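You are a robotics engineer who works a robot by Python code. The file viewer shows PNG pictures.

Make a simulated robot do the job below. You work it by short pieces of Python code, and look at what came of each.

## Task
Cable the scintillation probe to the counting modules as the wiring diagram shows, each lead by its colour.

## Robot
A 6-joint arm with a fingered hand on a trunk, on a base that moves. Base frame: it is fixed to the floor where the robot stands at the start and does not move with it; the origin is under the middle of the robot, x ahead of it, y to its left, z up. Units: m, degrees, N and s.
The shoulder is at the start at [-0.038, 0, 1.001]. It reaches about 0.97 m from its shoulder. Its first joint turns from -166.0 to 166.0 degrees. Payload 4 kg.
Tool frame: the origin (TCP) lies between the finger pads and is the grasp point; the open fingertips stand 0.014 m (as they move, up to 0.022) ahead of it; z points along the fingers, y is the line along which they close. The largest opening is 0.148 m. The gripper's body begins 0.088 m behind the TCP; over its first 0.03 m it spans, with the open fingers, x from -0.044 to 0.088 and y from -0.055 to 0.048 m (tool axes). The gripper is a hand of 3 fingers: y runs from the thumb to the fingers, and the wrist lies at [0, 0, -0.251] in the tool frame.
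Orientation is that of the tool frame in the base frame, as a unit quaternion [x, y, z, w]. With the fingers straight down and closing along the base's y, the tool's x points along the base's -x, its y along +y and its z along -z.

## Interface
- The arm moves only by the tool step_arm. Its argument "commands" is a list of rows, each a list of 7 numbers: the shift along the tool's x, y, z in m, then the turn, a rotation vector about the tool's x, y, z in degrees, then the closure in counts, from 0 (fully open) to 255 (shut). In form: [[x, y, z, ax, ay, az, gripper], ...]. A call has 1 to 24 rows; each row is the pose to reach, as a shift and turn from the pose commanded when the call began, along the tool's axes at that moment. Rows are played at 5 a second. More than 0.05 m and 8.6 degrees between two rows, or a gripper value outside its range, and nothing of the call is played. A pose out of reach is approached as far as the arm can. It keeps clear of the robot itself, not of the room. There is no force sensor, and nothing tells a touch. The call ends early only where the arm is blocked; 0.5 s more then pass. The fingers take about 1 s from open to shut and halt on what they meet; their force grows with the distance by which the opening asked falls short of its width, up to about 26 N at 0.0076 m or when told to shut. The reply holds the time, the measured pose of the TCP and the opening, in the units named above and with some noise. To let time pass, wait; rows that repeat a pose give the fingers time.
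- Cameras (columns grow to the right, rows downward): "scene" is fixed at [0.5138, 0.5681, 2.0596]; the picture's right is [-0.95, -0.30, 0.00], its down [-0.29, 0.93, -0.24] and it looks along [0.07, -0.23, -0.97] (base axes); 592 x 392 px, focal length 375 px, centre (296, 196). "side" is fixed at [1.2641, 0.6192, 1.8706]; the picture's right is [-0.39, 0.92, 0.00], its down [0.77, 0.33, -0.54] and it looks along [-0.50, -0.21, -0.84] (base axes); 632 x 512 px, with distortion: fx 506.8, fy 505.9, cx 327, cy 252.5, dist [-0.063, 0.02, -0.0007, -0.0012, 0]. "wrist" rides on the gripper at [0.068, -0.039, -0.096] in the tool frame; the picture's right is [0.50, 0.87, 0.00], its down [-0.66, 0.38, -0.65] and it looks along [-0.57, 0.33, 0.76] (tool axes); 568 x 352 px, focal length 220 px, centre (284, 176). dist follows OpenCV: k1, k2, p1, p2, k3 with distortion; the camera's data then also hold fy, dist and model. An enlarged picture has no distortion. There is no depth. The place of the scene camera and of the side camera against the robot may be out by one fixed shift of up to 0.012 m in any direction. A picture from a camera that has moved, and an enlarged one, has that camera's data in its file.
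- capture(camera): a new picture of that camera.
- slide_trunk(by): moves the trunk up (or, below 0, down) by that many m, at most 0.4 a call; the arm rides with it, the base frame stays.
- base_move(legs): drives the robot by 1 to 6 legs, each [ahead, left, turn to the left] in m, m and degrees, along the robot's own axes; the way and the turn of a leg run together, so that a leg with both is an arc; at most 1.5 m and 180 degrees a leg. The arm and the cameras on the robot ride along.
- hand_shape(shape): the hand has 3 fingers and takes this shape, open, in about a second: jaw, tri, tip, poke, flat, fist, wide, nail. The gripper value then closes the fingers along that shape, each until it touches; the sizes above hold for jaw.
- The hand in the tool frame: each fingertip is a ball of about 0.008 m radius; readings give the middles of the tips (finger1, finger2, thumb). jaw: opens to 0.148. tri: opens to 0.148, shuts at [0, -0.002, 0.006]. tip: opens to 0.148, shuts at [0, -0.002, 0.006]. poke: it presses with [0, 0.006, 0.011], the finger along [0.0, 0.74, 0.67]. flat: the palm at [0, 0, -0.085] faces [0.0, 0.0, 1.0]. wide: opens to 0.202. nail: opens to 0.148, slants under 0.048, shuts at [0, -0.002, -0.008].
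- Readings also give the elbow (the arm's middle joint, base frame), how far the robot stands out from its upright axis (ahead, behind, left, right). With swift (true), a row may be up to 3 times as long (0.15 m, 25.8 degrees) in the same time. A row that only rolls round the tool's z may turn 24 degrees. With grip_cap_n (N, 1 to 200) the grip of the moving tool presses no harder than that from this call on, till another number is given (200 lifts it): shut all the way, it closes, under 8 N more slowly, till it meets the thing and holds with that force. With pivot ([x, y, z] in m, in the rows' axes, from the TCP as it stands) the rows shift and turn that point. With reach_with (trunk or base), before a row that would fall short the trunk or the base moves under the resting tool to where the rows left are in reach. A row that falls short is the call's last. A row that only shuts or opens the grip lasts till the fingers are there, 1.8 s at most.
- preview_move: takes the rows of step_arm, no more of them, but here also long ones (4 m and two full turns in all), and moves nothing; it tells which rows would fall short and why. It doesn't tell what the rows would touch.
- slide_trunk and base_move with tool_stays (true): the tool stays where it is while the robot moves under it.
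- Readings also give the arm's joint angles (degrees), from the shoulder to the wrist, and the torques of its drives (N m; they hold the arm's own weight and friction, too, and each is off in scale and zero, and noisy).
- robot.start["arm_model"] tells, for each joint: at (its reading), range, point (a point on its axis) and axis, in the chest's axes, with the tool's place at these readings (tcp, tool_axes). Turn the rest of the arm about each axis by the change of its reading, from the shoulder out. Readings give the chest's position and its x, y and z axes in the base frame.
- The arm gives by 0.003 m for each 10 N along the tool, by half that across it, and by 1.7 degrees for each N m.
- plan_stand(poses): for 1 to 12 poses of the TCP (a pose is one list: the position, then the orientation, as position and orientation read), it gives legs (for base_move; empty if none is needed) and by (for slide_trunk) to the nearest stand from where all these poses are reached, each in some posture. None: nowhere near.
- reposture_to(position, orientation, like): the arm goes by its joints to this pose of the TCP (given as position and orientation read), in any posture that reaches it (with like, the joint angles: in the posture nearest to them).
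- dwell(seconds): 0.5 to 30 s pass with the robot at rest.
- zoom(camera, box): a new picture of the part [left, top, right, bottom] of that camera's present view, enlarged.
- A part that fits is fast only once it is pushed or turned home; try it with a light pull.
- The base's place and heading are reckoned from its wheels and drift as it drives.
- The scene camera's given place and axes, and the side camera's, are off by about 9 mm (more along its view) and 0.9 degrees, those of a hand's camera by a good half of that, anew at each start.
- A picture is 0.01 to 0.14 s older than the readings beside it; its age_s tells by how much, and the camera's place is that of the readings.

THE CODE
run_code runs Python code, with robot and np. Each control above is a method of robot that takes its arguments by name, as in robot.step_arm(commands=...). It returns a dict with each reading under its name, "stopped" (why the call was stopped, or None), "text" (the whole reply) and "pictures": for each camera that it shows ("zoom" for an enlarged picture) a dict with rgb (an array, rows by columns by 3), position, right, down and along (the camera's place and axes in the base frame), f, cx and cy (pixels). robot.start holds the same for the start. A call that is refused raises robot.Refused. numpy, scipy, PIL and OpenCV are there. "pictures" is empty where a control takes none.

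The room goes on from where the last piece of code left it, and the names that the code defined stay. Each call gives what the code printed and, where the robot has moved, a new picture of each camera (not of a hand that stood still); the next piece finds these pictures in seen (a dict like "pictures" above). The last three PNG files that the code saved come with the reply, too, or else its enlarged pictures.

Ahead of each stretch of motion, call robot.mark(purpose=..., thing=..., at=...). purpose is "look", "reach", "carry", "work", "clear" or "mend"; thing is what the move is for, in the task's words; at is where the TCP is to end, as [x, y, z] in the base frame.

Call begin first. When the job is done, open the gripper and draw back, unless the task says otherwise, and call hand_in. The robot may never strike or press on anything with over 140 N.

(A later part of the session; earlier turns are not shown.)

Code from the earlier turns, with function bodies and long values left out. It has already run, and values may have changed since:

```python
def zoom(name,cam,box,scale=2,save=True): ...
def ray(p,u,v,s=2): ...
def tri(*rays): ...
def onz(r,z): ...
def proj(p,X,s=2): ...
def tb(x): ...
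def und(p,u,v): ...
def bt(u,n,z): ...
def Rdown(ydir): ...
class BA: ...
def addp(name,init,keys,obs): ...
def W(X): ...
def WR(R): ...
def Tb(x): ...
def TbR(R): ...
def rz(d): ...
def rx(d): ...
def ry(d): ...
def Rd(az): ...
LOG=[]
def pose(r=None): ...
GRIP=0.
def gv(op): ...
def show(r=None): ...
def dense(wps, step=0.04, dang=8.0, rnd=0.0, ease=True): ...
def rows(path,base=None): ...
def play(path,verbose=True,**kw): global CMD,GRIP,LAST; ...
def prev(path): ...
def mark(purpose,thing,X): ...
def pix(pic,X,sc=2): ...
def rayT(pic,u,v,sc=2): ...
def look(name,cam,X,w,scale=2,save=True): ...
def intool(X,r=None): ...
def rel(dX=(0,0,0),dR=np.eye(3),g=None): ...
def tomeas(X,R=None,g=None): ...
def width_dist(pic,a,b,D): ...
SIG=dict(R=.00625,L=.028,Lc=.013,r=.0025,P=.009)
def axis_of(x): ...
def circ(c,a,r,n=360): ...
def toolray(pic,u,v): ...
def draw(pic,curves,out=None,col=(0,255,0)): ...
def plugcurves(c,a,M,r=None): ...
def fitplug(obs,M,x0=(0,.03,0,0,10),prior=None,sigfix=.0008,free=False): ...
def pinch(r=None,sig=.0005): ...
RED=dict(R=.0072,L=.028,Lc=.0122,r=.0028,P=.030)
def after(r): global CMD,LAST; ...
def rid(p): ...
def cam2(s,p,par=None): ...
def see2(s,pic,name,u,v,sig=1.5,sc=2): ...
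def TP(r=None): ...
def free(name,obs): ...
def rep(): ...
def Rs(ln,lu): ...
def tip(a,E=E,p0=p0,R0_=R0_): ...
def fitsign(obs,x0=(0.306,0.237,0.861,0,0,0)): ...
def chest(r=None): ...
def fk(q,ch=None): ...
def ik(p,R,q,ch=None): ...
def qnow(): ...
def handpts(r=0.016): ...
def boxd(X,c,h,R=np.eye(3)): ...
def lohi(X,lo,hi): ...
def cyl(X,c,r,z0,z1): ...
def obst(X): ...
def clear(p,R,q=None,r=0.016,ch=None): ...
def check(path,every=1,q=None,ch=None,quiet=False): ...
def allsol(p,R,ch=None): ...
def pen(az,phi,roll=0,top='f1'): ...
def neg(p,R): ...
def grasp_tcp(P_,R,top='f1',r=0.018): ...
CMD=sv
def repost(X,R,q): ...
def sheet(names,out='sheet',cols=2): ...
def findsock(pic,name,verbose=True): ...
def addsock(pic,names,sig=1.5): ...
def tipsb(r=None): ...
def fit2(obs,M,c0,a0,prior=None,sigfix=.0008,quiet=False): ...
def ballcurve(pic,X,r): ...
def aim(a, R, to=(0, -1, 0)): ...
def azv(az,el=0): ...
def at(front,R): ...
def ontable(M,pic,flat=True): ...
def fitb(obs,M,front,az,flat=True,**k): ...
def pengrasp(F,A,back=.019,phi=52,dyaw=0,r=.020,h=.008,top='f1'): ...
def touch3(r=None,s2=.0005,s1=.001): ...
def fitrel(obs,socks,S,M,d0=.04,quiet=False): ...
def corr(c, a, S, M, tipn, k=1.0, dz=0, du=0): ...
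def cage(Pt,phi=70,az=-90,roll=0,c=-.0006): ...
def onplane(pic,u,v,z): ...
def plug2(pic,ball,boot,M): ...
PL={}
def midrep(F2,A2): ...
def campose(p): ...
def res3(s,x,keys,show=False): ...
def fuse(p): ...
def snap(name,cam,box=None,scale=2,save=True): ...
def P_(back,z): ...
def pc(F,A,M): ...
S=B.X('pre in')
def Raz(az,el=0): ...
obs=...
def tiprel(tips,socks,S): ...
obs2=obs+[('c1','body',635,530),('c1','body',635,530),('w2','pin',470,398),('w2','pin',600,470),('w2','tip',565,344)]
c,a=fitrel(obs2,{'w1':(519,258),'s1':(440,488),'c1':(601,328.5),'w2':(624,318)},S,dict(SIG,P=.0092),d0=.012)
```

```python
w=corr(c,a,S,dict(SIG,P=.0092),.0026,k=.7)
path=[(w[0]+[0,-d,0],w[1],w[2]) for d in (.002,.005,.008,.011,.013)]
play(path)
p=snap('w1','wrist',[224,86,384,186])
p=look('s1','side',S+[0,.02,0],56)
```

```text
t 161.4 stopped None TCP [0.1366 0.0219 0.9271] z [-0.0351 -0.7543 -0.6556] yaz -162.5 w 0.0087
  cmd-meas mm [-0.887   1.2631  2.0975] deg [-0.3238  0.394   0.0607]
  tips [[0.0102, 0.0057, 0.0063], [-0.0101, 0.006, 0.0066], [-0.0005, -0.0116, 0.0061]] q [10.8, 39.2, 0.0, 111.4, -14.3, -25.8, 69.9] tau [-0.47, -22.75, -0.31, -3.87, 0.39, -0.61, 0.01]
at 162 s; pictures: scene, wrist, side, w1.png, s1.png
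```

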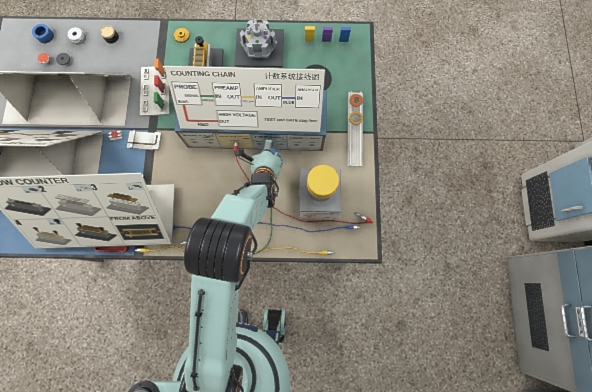

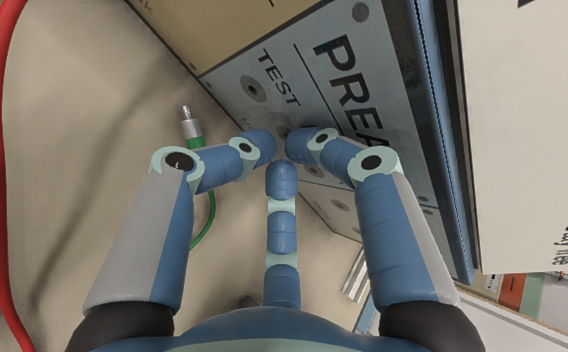

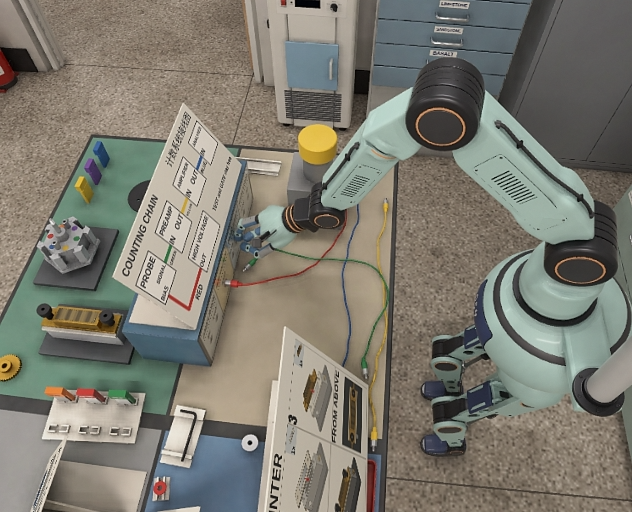

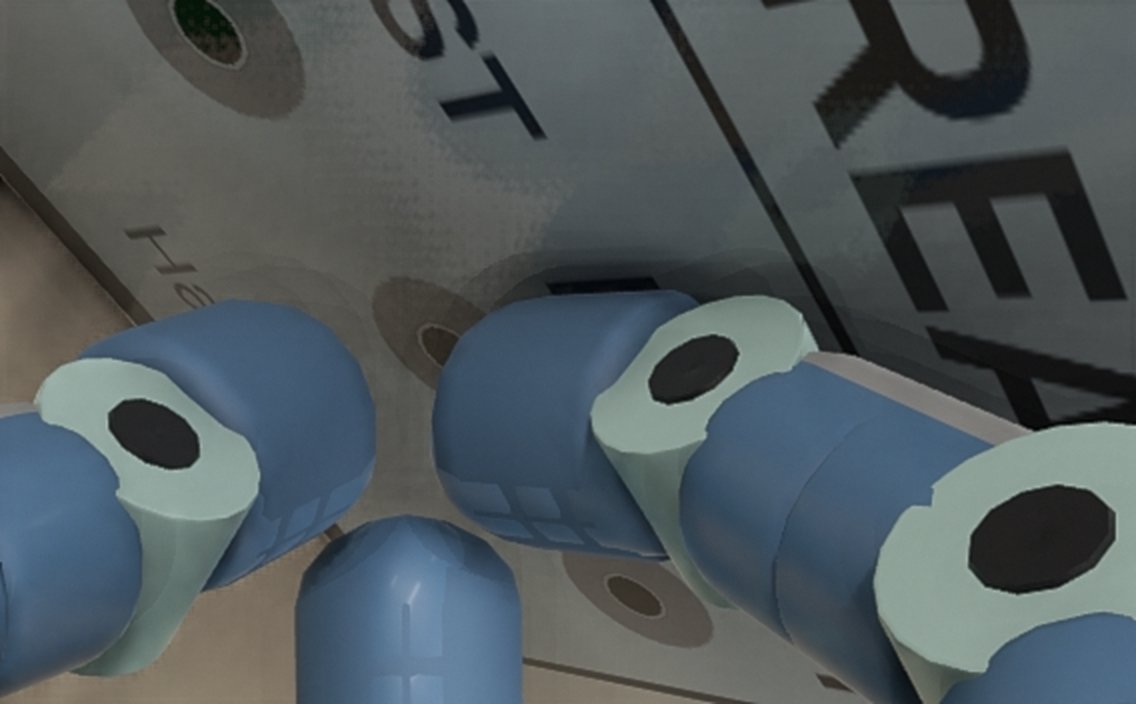

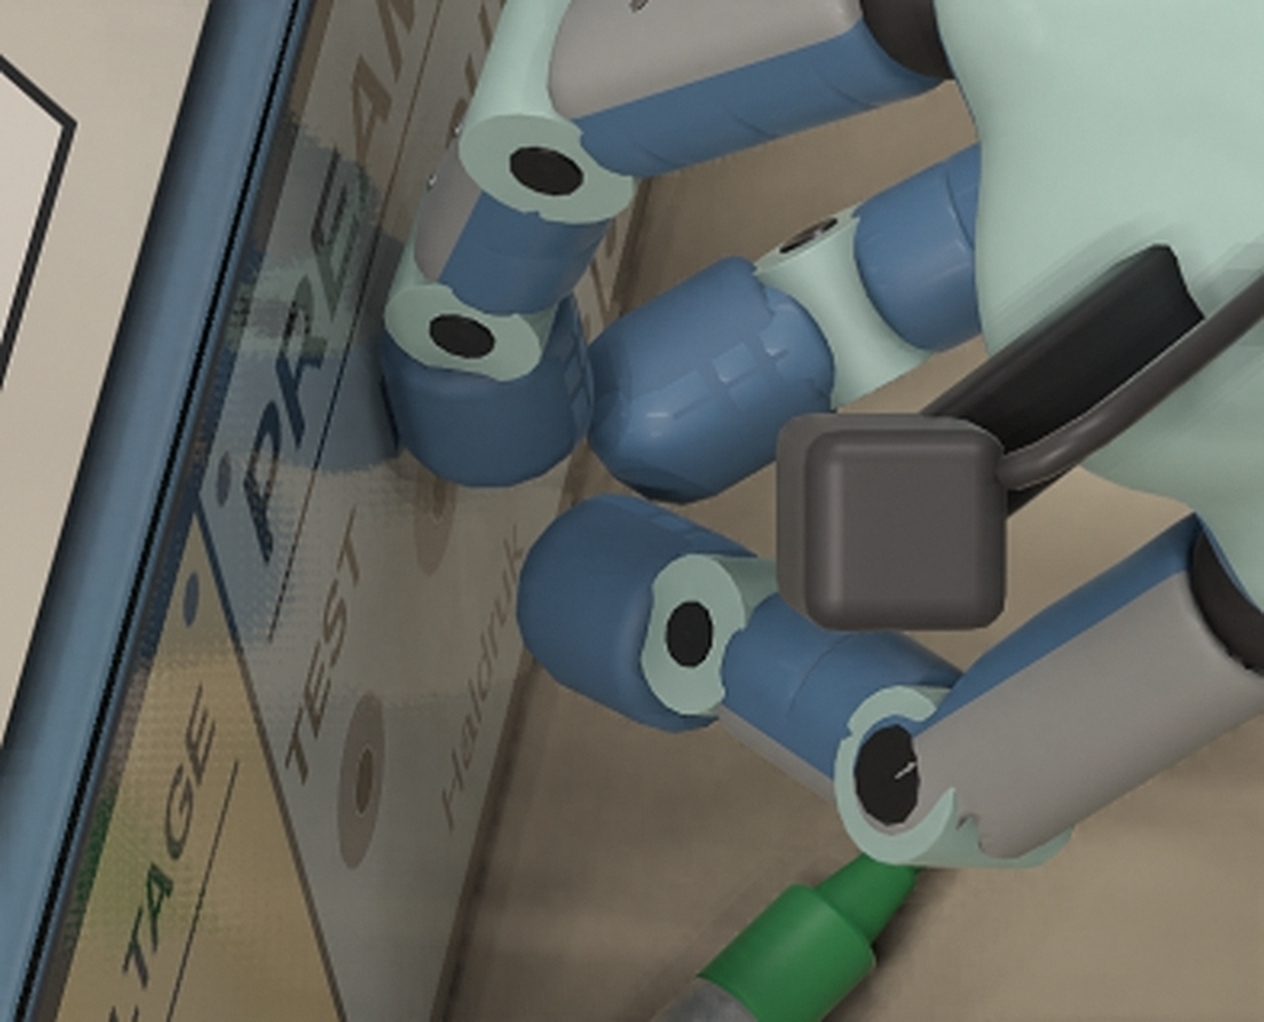

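```python
p=snap('w1','wrist',[130,90,270,177])
p=look('s1','side',np.array([.165,.05,.866]),60)
p=look('c1','scene',np.array([.165,.05,.866]),60)
```

```text
at 162 s; pictures: w1.png, s1.png, c1.png
```

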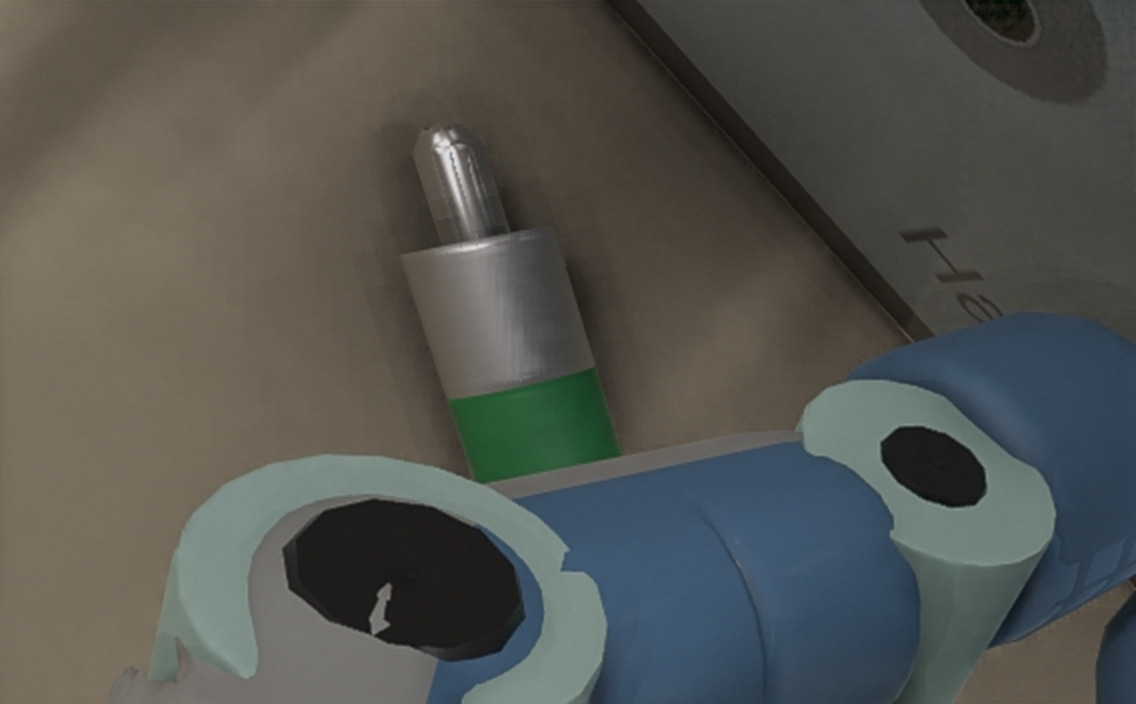

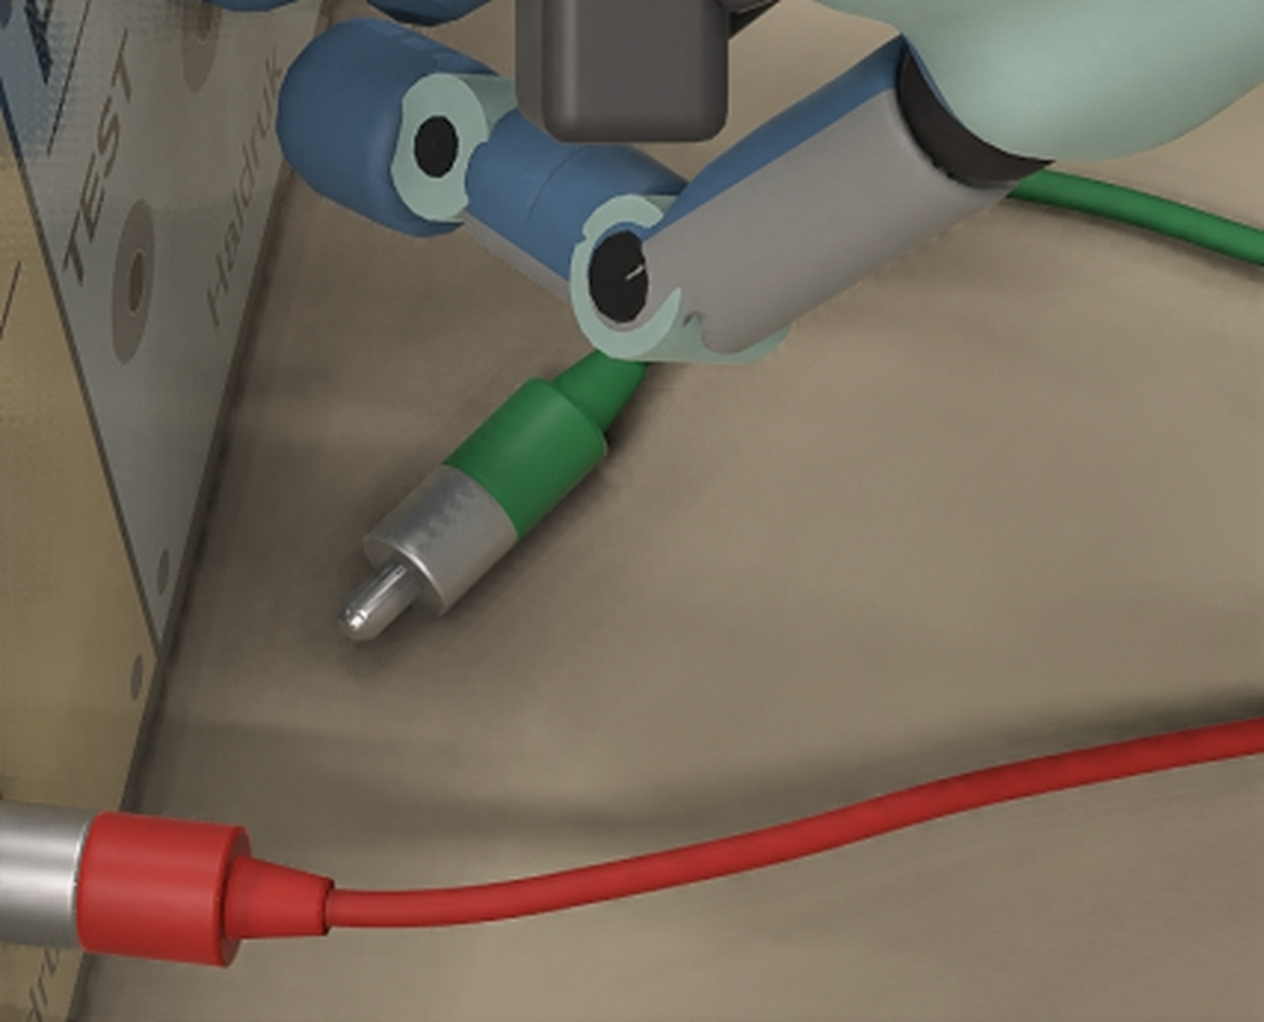

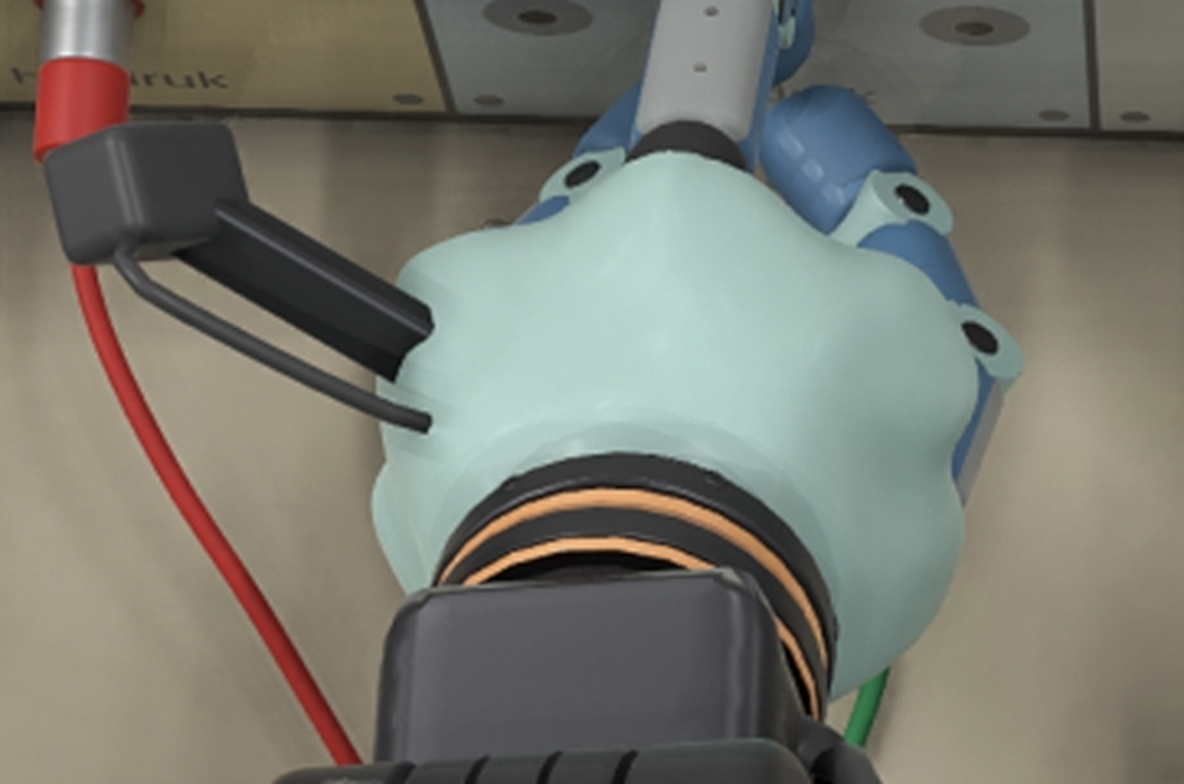

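```python
obs=[('w1','tip',441,124),('w1','pin',425,195),('w1','pin',497,185),('w1','body',425,325),('w1','body',572,295),('w1','body',468,450),('w1','body',612,425),('w1','col',525,387),('w1','front',480,243),
('s1','ball',360,618),('s1','body',400,505),('s1','body',490,562),('s1','body',500,406),('s1','body',570,487),('s1','col',490,490),('s1','rear',580,405)]
F,A=fitb(obs,SIG,[.17,.04,.866],-35)
for dy in (0,-10,-20,-30):
  for phi in(50,42):
    G,RG=pengrasp(F,A,.017,phi,dy); q=neg(G,RG); print(dy,phi,q.round(0),clear(G,RG,q,.019))
for az,roll,us in((180,-25,(-.16,-.1,0,.05)),(0,25,(.1,.3,.36,.4))):
    for u in us:
        for phi in (50,65):
            G,RG=cage(np.array([u,.373,.866]),phi,az,roll); q=neg(G,RG); print(az,u,phi,None if q is None else (q.round(0),clear(G,RG,q,.018)['table']))
```

```text
tool: front [-22.7 -59.2  36.3] axis [ 0.703 -0.61   0.367] | bench front [0.1772 0.0254 0.8662] tip [0.1847 0.0208 0.8662] az -31.6 el -0.1
 res [ 2.5  1.6  1.5 -1.3 -1.6 -1.7 -1.6  0.3  1.6 -0.8  0.9 -0.9 -1.2 -1.7 -0.8 -0.7  1.7  0.  -0.4 -0.4 -0.2 -0.  -0.2]
   f1 along -27.4 dist 73.8 height 65.2
   f2 along -41.8 dist 59.5 height 51.7
   th along -24.5 dist 55.4 height 51.9
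0 50 [  23.   56.   83. -108.  -55.  105.] {'table': (-1, 'f150'), 'bin': (8, 'f150'), 'diag': (48, 'palm'), 'probe': (-54, 'fore'), 'sign': (275, 'f270')}
0 42 [  21.   54.   82. -117.  -50.  114.] {'table': (-1, 'tip'), 'bin': (7, 'f150'), 'diag': (37, 'palm'), 'probe': (-35, 'fore'), 'sign': (266, 'cam')}
-10 50 [ 22.  53.  91. -97. -48. 101.] {'table': (-1, 'f150'), 'bin': (13, 'f150'), 'diag': (57, 'palm'), 'probe': (-44, 'wrist'), 'sign': (262, 'cam')}
-10 42 [  20.   51.   90. -107.  -42.  112.] {'table': (-1, 'tip'), 'bin': (10, 'f30'), 'diag': (46, 'palm'), 'probe': (-28, 'wrist'), 'sign': (254, 'cam')}
-20 50 [ 21.  50.  98. -83. -43.  96.] {'table': (-1, 'f150'), 'bin': (11, 'f30'), 'diag': (57, 'f30'), 'probe': (-22, 'wrist'), 'sign': (248, 'cam')}
-20 42 [ 19.  48.  96. -95. -35. 109.] {'table': (-1, 'tip'), 'bin': (7, 'f30'), 'diag': (52, 'palm'), 'probe': (-12, 'wrist'), 'sign': (242, 'cam')}
-30 50 [ 19.  48. 104. -66. -38.  89.] {'table': (-1, 'f150'), 'bin': (9, 'f30'), 'diag': (57, 'f30'), 'probe': (-1, 'wrist'), 'sign': (235, 'cam')}
-30 42 [ 17.  46. 101. -80. -30. 103.] {'table': (-1, 'tip'), 'bin': (5, 'f30'), 'diag': (52, 'f30'), 'probe': (12, 'wrist'), 'sign': (231, 'cam')}
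180 -0.16 50 (array([ 39.,  46., 139.,  27., -60., 100.]), (-2, 'tip'))
180 -0.16 65 (array([ 30.,  55., 135.,  45., -75., 100.]), (-3, 'tip'))
180 -0.1 50 (array([ 29.,  46., 144.,  35., -64., 105.]), (-2, 'tip'))
180 -0.1 65 (array([ 20.,  55., 139.,  54., -76., 105.]), (-3, 'tip'))
180 0 50 (array([  8.,  47., 149.,  53., -65., 113.]), (-2, 'tip'))
180 0 65 (array([ -1.,  55., 141.,  73., -73., 110.]), (-3, 'tip'))
180 0.05 50 (array([ -4.,  47., 149.,  63., -62., 115.]), (-2, 'tip'))
180 0.05 65 (array([-11.,  55., 140.,  83., -70., 110.]), (-3, 'tip'))
0 0.1 50 (array([  54.,   48.,  122., -125.,  -62.,   32.]), (-2, 'tip'))
0 0.1 65 (array([  54.,   58.,  110., -132.,  -77.,   36.]), (-3, 'f150'))
0 0.3 50 (array([ 28.,  46., 145., -86., -57.,   9.]), (-2, 'tip'))
0 0.3 65 (array([  31.,   55.,  134., -103.,  -66.,   17.]), (-3, 'f150'))
0 0.36 50 (array([ 15.,  46., 148., -72., -60.,   6.]), (-2, 'tip'))
0 0.36 65 (array([ 21.,  55., 138., -91., -68.,  12.]), (-3, 'f150'))
0 0.4 50 (array([  6.,  47., 149., -63., -63.,   5.]), (-2, 'tip'))
0 0.4 65 (array([ 13.,  55., 140., -83., -70.,  10.]), (-3, 'f150'))
at 162 s; pictures: none, as the robot has not moved
```

```python
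for phi in(44,41,38):
    for dy in (-24,-28,-32):
        G,RG=pengrasp(F,A,.0185,phi,dy,r=.0205); q=neg(G,RG); c=clear(G,RG,q,.0205); print(phi,dy,q.round(0),c['bin'],c['probe'])
G,RG=pengrasp(F,A,.0185,42,-30,r=.0205)
p0=Tb(CMD[0]); go=gv(.026)
wps=[(p0+[.004,.016,-.002],TbR(CMD[1]),go),(G+[0,.004,.028],RG,go),(G+[0,0,.014],RG,go)]
path=dense(wps,step=.02,dang=7,rnd=1); check(path,1)
```

```text
44 -24 [ 19.  48.  99. -85. -35. 103.] (7, 'f30') (-8, 'wrist')
44 -28 [ 18.  47. 101. -79. -33. 100.] (6, 'f30') (3, 'wrist')
44 -32 [ 17.  46. 103. -72. -31.  97.] (6, 'f30') (14, 'wrist')
41 -24 [ 18.  47.  98. -91. -32. 109.] (5, 'f30') (-2, 'wrist')
41 -28 [ 17.  46.  99. -85. -30. 107.] (4, 'f30') (7, 'wrist')
41 -32 [ 16.  46. 101. -79. -28. 104.] (4, 'f30') (17, 'wrist')
38 -24 [ 17.  47.  96. -98. -30. 117.] (3, 'f30') (4, 'wrist')
38 -28 [ 16.  46.  98. -93. -27. 115.] (2, 'f30') (13, 'wrist')
38 -32 [ 15.  45. 100. -87. -25. 113.] (1, 'f30') (22, 'wrist')
0 [0.138 0.032 0.928] [ 11.  38. 114. -13. -27.  68.] dq 2 
1 [0.144 0.039 0.923] [ 12.  38. 113. -26. -27.  74.] dq 13 
2 [0.149 0.038 0.919] [ 14.  39. 111. -40. -26.  82.] dq 15 
3 [0.154 0.037 0.915] [ 15.  40. 109. -55. -26.  91.] dq 15 
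4 [0.158 0.037 0.911] [ 16.  41. 106. -70. -27. 100.] dq 15 
5 [0.163 0.034 0.901] [ 17.  43. 102. -83. -29. 107.] dq 13 
6 [0.163 0.032 0.893] [ 17.  44. 101. -82. -29. 106.] dq 1 
rows 7 max dq 15 {'table': (13, 'tip', 6), 'bin': (4, 'f30', 6), 'diag': (27, 'f30', 0), 'probe': (11, 'wrist', 5), 'sign': (231, 'wrist', 0)}
at 162 s; pictures: none, as the robot has not moved
```

```python
G,RG=pengrasp(F,A,.0195,43,-30,r=.0205)
wps=[(p0+[.004,.016,-.002],TbR(CMD[1]),go),(G+[0,.005,.026],RG,go),(G+[0,.0005,.013],RG,go)]
path=dense(wps,step=.02,dang=7,rnd=1); path=[(a_,b_,GRIP if i<1 else go) for i,(a_,b_,c_) in enumerate(path)]
mark('mend','green lead',G)
play(path)
p=snap('w1','wrist',[194,96,354,196]); midrep(F,A); T=tipsb(); print((T-F)@A*1e3)
p=look('s1','side',F,70)
```

```text
t 163.4 stopped None TCP [0.1625 0.0324 0.8906] z [ 0.3262 -0.5978 -0.7322] yaz -128.8 w 0.0271
  cmd-meas mm [-0.2668  0.7929  1.7785] deg [-0.2103  0.2335  0.1005]
  tips [[0.0181, 0.0099, 0.0064], [-0.018, 0.0111, 0.0058], [0.0001, -0.0201, 0.0063]] q [17.3, 44.9, 0.0, 101.8, -79.7, -30.8, 103.5] tau [0.05, -24.86, -0.2, -3.74, 0.61, -0.34, 0.04]
mid along -19.3 lat 0.7 h 19.2 f2,th lat [-14.8  16.2] h [19.2 19.1]
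[  0.7353 -28.5224 -10.0896]
at 163 s; pictures: scene, wrist, side, w1.png, s1.png
```

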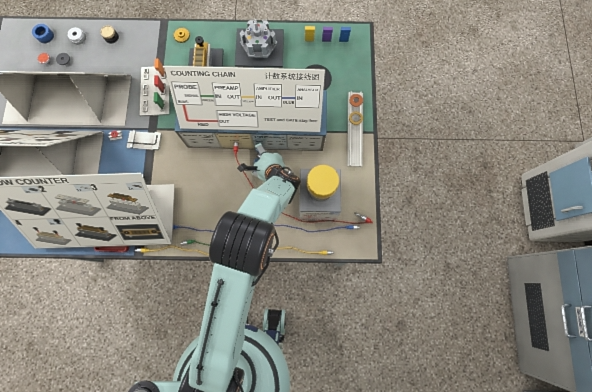

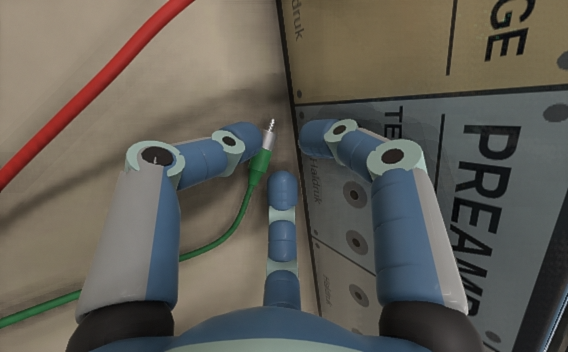

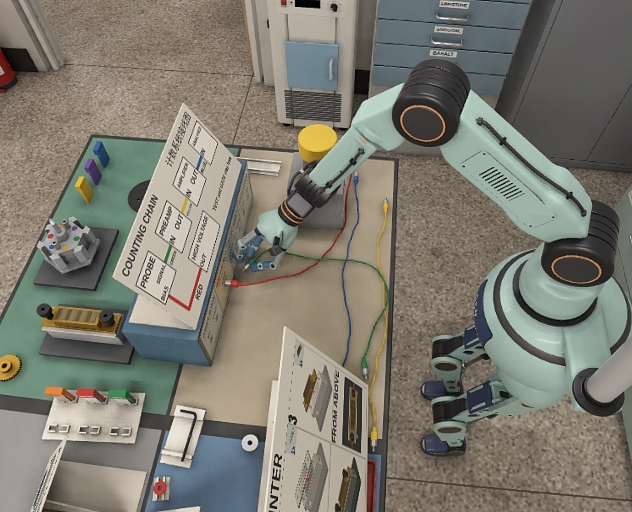

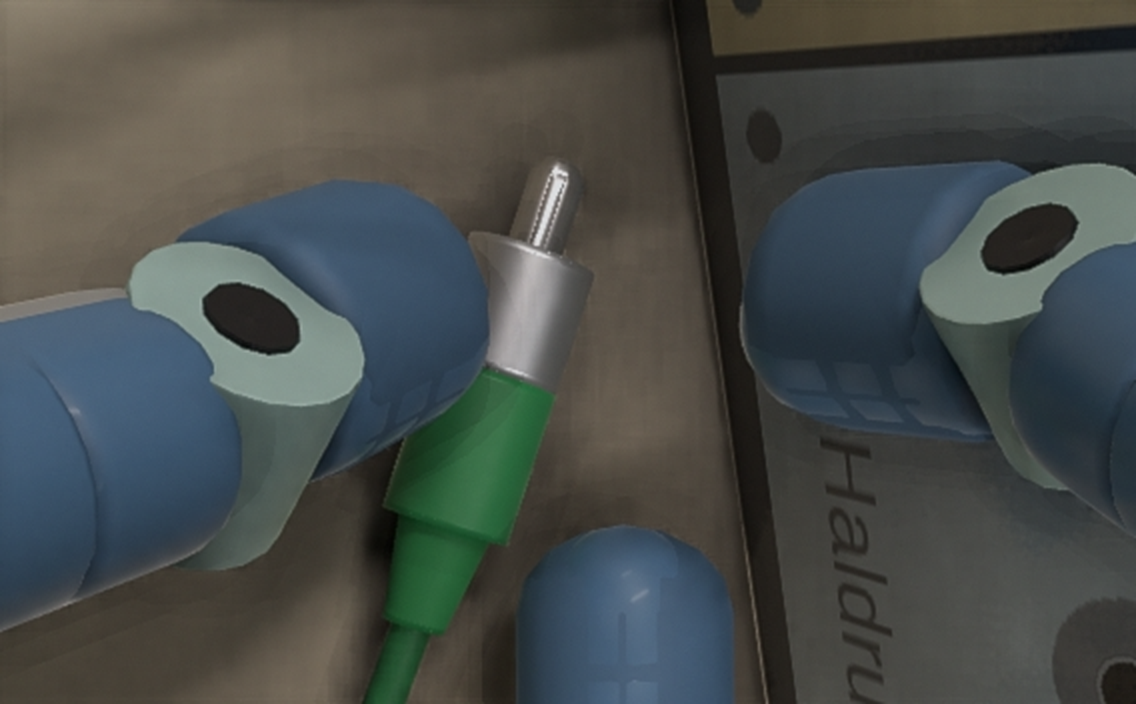

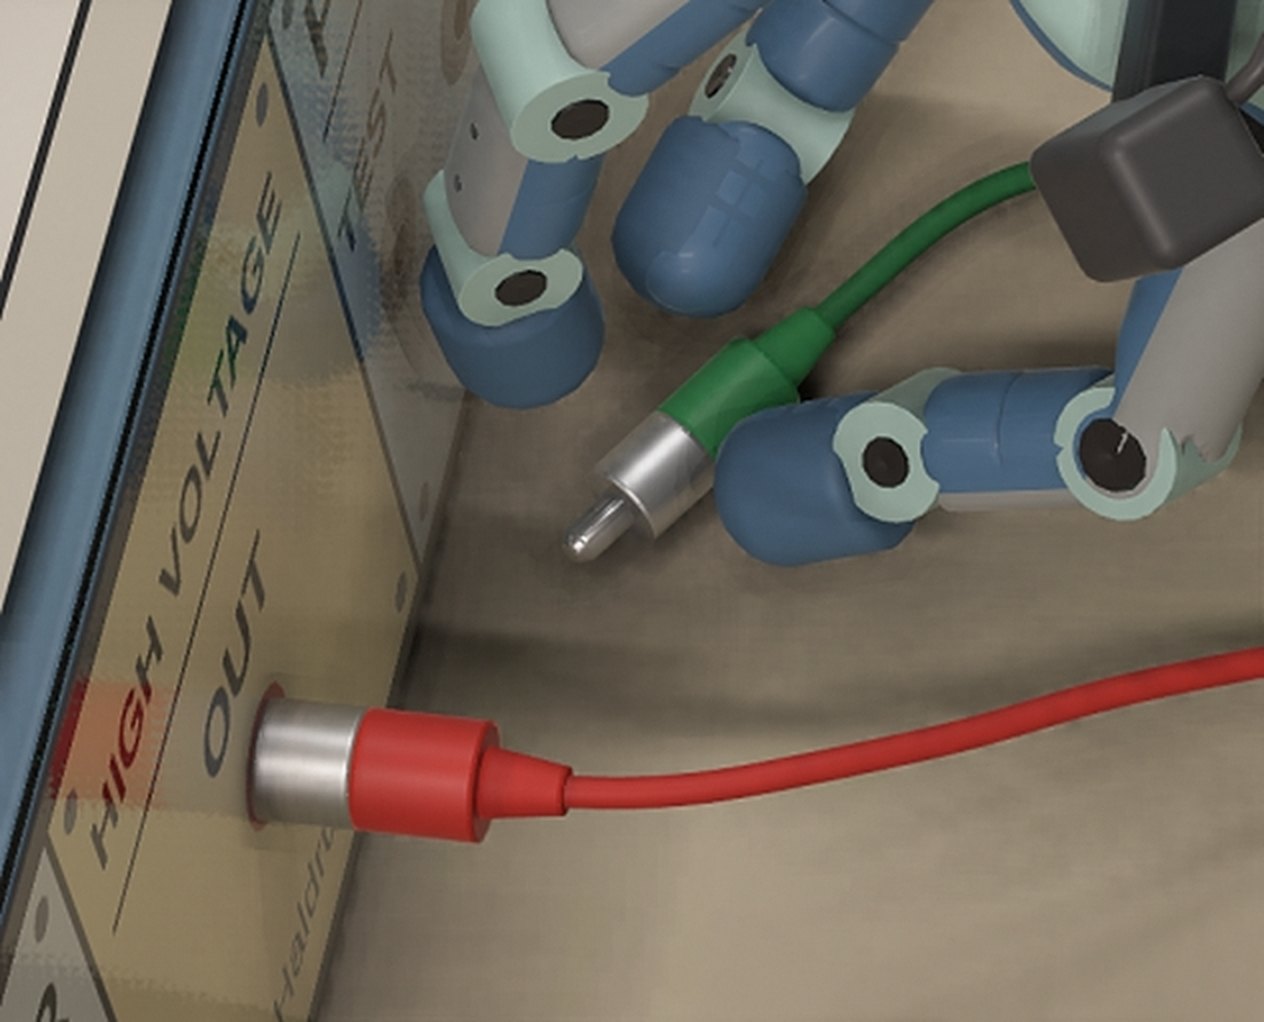

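```python
print(SIG,RED,PL)
_=snap('sc_full','scene',[0,0,592,392]); _=snap('sd_full','side',[0,0,632,512]); _=snap('wr_full','wrist',[0,0,568,352])
```

```text
(wps, step=0.04, dang=8.0, rnd=0.0, ease=True)
{'R': 0.00625, 'L': 0.0272, 'Lc': 0.012, 'r': 0.0025, 'P': 0.0088} {'R': 0.0072, 'L': 0.0272, 'Lc': 0.0122, 'r': 0.00285, 'P': 0.0294} {'blue': (array([-0.1495,  0.258 ,  0.8662]), array([-0.9997, -0.0233,  0.    ])), 'green': (array([-0.095 ,  0.3285,  0.8662]), array([-0.998 ,  0.0639,  0.    ])), 'yellow': (array([-0.0677,  0.3376,  0.8662]), array([-1.    , -0.0038,  0.    ])), 'A': (array([-0.1662,  0.2246,  0.8672]), array([ 0.8784, -0.4779,  0.    ]))}
at 163 s; pictures: sc_full.png, sd_full.png, wr_full.png
```

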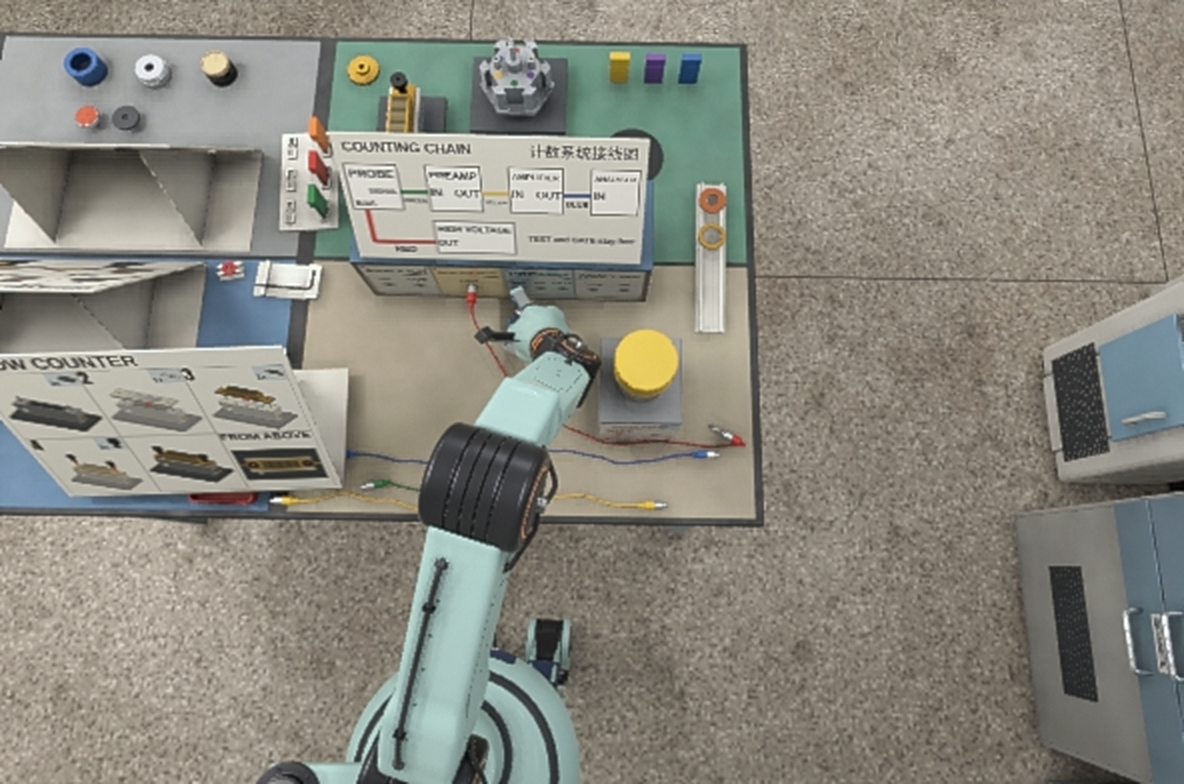

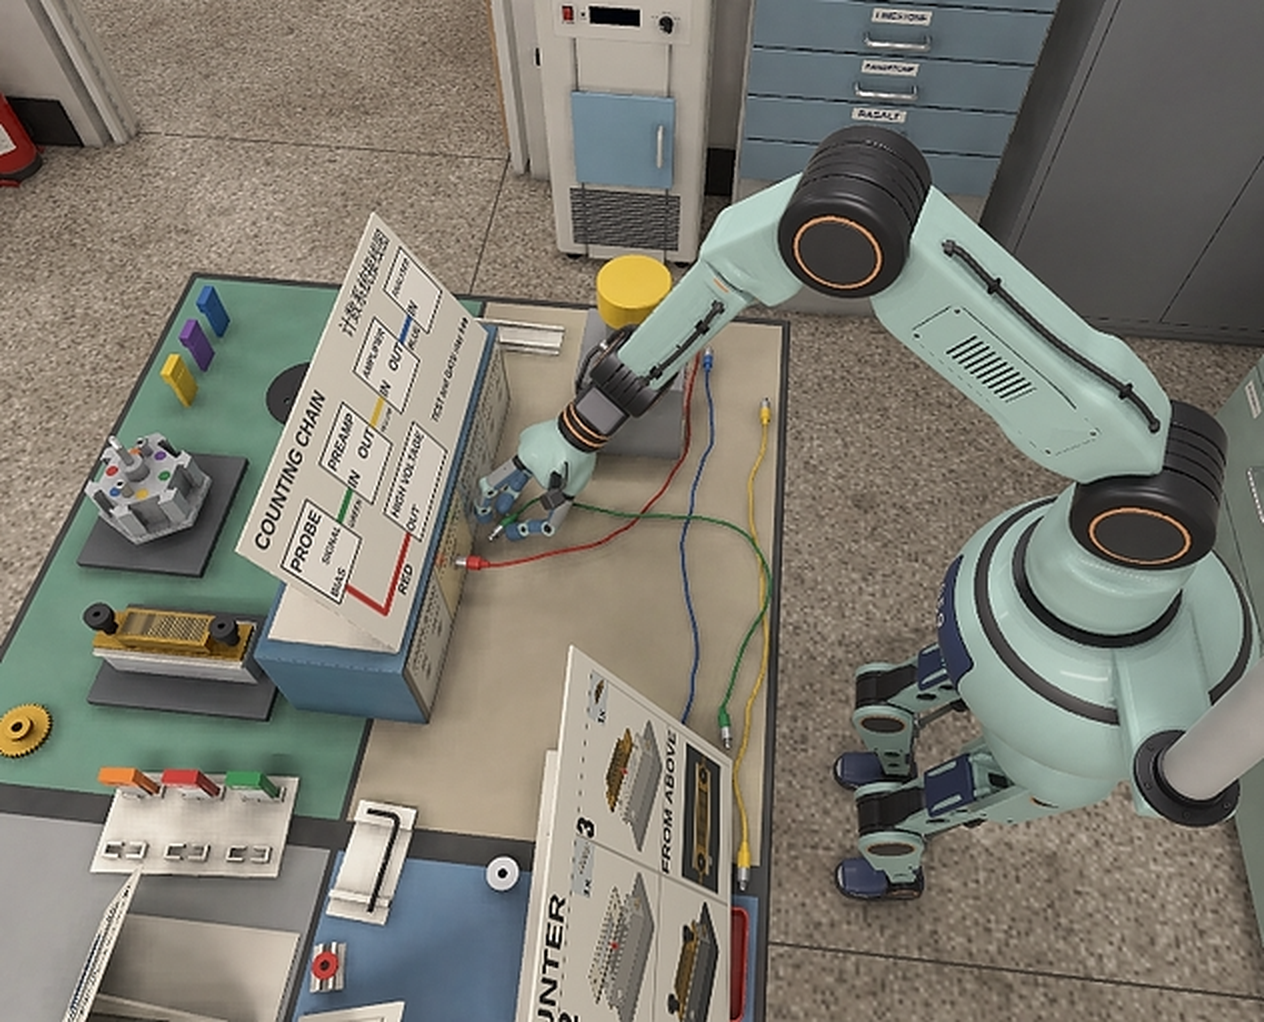

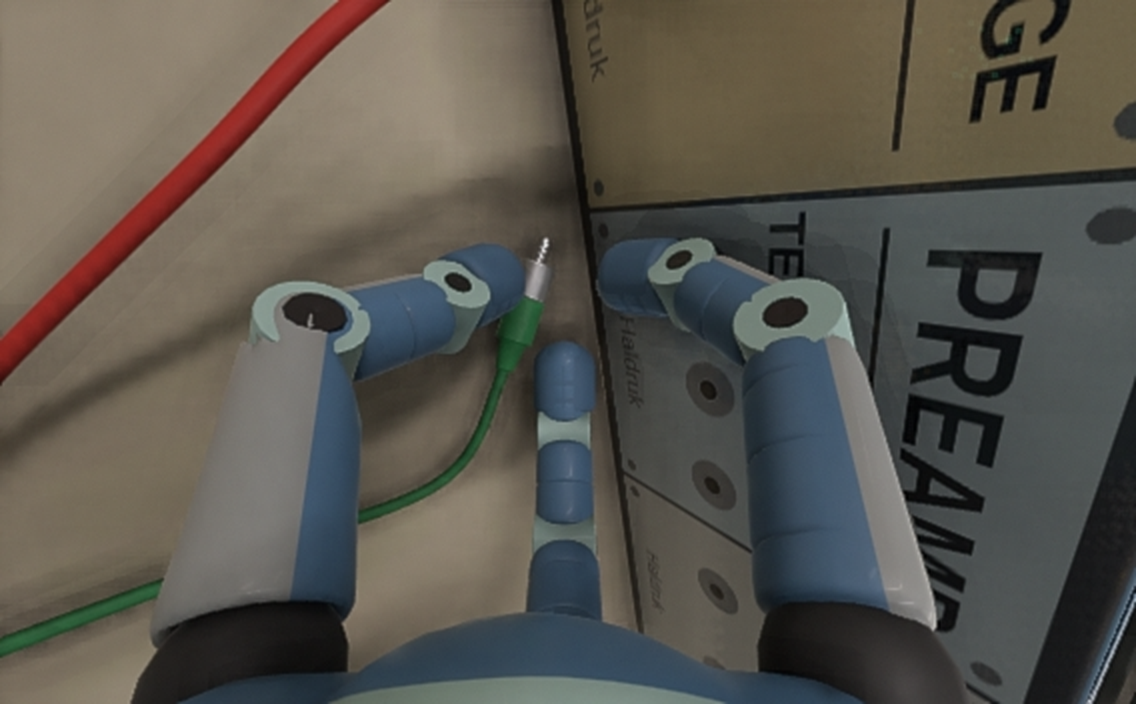

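```python
print(LOG[-1]['text'])
print(len(LOG))
for r in LOG:
    p,R=pose(r); p=Tb(p); R=TbR(R)
    T=np.array(r['fingertips'])
    print('%.1f'%r['clock'],p.round(3),'tilt %.0f'%np.degrees(np.arccos(-R[2,2])),'w %.4f'%r['grip_width'],'tz %.3f'%T[:,2].mean(),r.get('hand shape',r.get('shape','')))
```

```text
clock: 163.4
position: [0.765, 0.2277, 0.8906]
orientation: [0.923, -0.117, 0.293, 0.219]
grip_width: 0.0271
shape: jaw
fingertips: [[0.0181, 0.0099, 0.0064], [-0.018, 0.0111, 0.0058], [0.0001, -0.0201, 0.0063]]
joint angles: [17.3, 44.9, 0.0, 101.8, -79.7, -30.8, 103.5]
joint torques: [0.05, -24.86, -0.2, -3.74, 0.61, -0.34, 0.04]
elbow: [0.6475, 0.5424, 1.3599]
joints allow a turn about the tool's z of: [70.0, -270.0]
trunk travel left (down, up): [-0.3, 0.017]
robot x, y, heading: [0.6422, 0.8411, -71.5]
stands out: [0.654, 0.26, 0.35, 0.26]
chest position: [0.624, 0.8836, 1.1552]
chest axes: [[0.3136, -0.9444, -0.0989], [0.9491, 0.3151, 0.0], [0.0312, -0.0939, 0.9951]]
59
4.7 [-0.22  -0.354  0.931] tilt 0 w 0.0388 tz 0.006 jaw
5.6 [-0.217 -0.352  0.899] tilt 0 w 0.0370 tz 0.006 jaw
8.4 [-0.219 -0.353  0.877] tilt 0 w 0.0283 tz 0.006 jaw
9.5 [-0.22  -0.352  0.876] tilt 0 w 0.0132 tz 0.002 jaw
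11.2 [-0.22  -0.351  0.905] tilt 0 w 0.0117 tz 0.006 jaw
12.8 [-0.22  -0.355  0.877] tilt 0 w 0.0239 tz 0.006 jaw
16.9 [-0.219 -0.354  0.877] tilt 0 w 0.0134 tz 0.006 jaw
code144:7: RuntimeWarning: invalid value encountered in arccos
  print('%.1f'%r['clock'],p.round(3),'tilt %.0f'%np.degrees(np.arccos(-R[2,2])),'w %.4f'%r['grip_width'],'tz %.3f'%T[:,2].mean(),r.get('hand shape',r.get('shape','')))
25.9 [-0.218 -0.349  0.929] tilt nan w 0.0112 tz 0.005 jaw
30.3 [-0.164  0.28   1.069] tilt 0 w 0.0120 tz 0.005 jaw
59.4 [-0.152  0.28   1.069] tilt 0 w 0.0108 tz 0.005 jaw
61.5 [0.003 0.328 0.954] tilt 0 w 0.0116 tz 0.005 jaw
63.0 [0.003 0.295 0.904] tilt 0 w 0.0118 tz 0.004 jaw
64.1 [0.002 0.284 0.905] tilt 0 w 0.0110 tz 0.004 jaw
65.3 [0.002 0.285 0.916] tilt 0 w 0.0117 tz 0.004 jaw
66.3 [0.004 0.279 0.916] tilt 0 w 0.0117 tz 0.004 jaw
67.7 [0.004 0.283 0.932] tilt 0 w 0.0334 tz 0.006 jaw
73.5 [0.104 0.223 0.933] tilt 0 w 0.0345 tz 0.006 jaw
78.1 [0.104 0.225 1.081] tilt 0 w 0.0346 tz 0.006 jaw
80.9 [0.305 0.082 1.132] tilt 18 w 0.0543 tz 0.006 jaw
83.7 [0.305 0.101 1.104] tilt 18 w 0.0060 tz 0.006 jaw
85.7 [0.304 0.159 1.159] tilt 10 w 0.0051 tz 0.004 jaw
90.2 [0.653 0.298 1.194] tilt 10 w 0.0053 tz 0.005 jaw
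93.4 [0.645 0.199 1.132] tilt 18 w 0.0063 tz 0.003 jaw
95.1 [0.63  0.189 1.196] tilt 12 w 0.0494 tz 0.006 jaw
97.4 [0.282 0.199 1.152] tilt 15 w 0.0351 tz 0.006 jaw
100.9 [0.181 0.192 1.001] tilt 50 w 0.0352 tz 0.006 jaw
103.0 [0.029 0.288 0.908] tilt 52 w 0.0264 tz 0.006 jaw
104.0 [0.03  0.291 0.883] tilt 52 w 0.0268 tz 0.006 jaw
105.0 [0.032 0.292 0.88 ] tilt 52 w 0.0205 tz 0.004 jaw
106.8 [0.028 0.289 0.918] tilt 52 w 0.0187 tz 0.003 jaw
109.6 [0.17  0.22  1.051] tilt 57 w 0.0188 tz 0.003 jaw
113.7 [0.192 0.212 1.118] tilt 61 w 0.0149 tz 0.006 jaw
115.6 [0.211 0.201 0.894] tilt 50 w 0.0228 tz 0.006 jaw
116.5 [0.209 0.203 0.88 ] tilt 50 w 0.0232 tz 0.006 jaw
118.9 [0.211 0.203 0.902] tilt 50 w 0.0187 tz 0.004 jaw
121.2 [0.247 0.058 0.919] tilt 53 w 0.0167 tz 0.005 jaw
122.0 [0.247 0.058 0.919] tilt 53 w 0.0162 tz 0.004 jaw
122.9 [0.246 0.051 0.927] tilt 50 w 0.0142 tz 0.004 jaw
124.9 [0.246 0.026 0.928] tilt 50 w 0.0140 tz 0.002 jaw
127.2 [0.243 0.039 0.911] tilt 70 w 0.0278 tz 0.006 jaw
130.0 [0.245 0.033 0.918] tilt 70 w 0.0186 tz 0.004 jaw
131.2 [0.246 0.021 0.917] tilt 70 w 0.0191 tz 0.003 jaw
132.0 [0.245 0.019 0.919] tilt 70 w 0.0194 tz 0.003 jaw
133.0 [0.247 0.021 0.918] tilt 70 w 0.0186 tz 0.003 jaw
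134.5 [0.245 0.022 0.917] tilt 70 w 0.0290 tz 0.006 jaw
138.2 [-0.094  0.327  0.895] tilt 50 w 0.0215 tz 0.006 jaw
139.5 [-0.075  0.326  0.881] tilt 50 w 0.0214 tz 0.006 jaw
142.1 [-0.082  0.323  0.892] tilt 50 w 0.0062 tz 0.005 jaw
144.0 [-0.081  0.324  0.879] tilt 50 w 0.0208 tz 0.006 jaw
144.7 [-0.083  0.324  0.878] tilt 50 w 0.0131 tz 0.005 jaw
147.1 [-0.082  0.324  0.876] tilt 50 w 0.0160 tz 0.003 jaw
148.2 [-0.083  0.326  0.887] tilt 50 w 0.0146 tz 0.004 jaw
150.0 [-0.195  0.325  0.888] tilt 50 w 0.0147 tz 0.004 jaw
152.5 [-0.187  0.324  0.878] tilt 50 w 0.0174 tz 0.005 jaw
154.4 [-0.188  0.326  0.896] tilt 50 w 0.0141 tz 0.005 jaw
159.3 [0.137 0.039 0.927] tilt 48 w 0.0104 tz 0.005 jaw
159.9 [0.138 0.035 0.931] tilt 47 w 0.0102 tz 0.005 jaw
161.4 [0.136 0.023 0.927] tilt 49 w 0.0087 tz 0.006 jaw
163.4 [0.163 0.034 0.89 ] tilt 43 w 0.0271 tz 0.006 jaw
at 163 s; pictures: none, as the robot has not moved
```

```python
al,lat,h=midrep(F,A)
lt=np.cross([0,0,1],A)
d1=A*.002-lt*lat+np.array([0,0,.0088-h])
w1=rel(d1); w2=rel(d1+[0,0,-.001],g=gv(.0172)); w3=rel(d1+[0,0,-.004],g=gv(.0172)); w4=rel(d1+[0,0,-.0045],g=gv(.008))
mark('mend','green lead',w4[0])
path=[rel(d1*.6),w1,w2,w2,w3,w4]
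play(path,grip_cap_n=6)
print(tipsb().round(4))
_=snap('wa','wrist',[184,76,384,200]); _=look('sa','side',F,90)
```

```text
mid along -19.3 lat 0.7 h 19.2 f2,th lat [-14.8  16.2] h [19.2 19.1]
t 165.9 stopped None TCP [0.1636 0.0313 0.8765] z [ 0.3285 -0.599  -0.7303] yaz -129.0 w 0.0181
  cmd-meas mm [-0.0377  0.2666  0.9924] deg [-0.1462  0.4615  0.1555]
  tips [[0.0094, 0.0051, 0.0022], [-0.0087, 0.0071, 0.0019], [0.0007, -0.0136, 0.0037]] q [17.0, 46.8, 0.0, 100.9, -77.8, -30.8, 101.5] tau [0.1, -22.17, -0.42, -3.36, 0.31, 0.01, 0.13]
[[0.1682 0.0232 0.8822]
 [0.1536 0.0278 0.8723]
 [0.1734 0.0388 0.8697]]
at 166 s; pictures: scene, wrist, side, wa.png, sa.png
```

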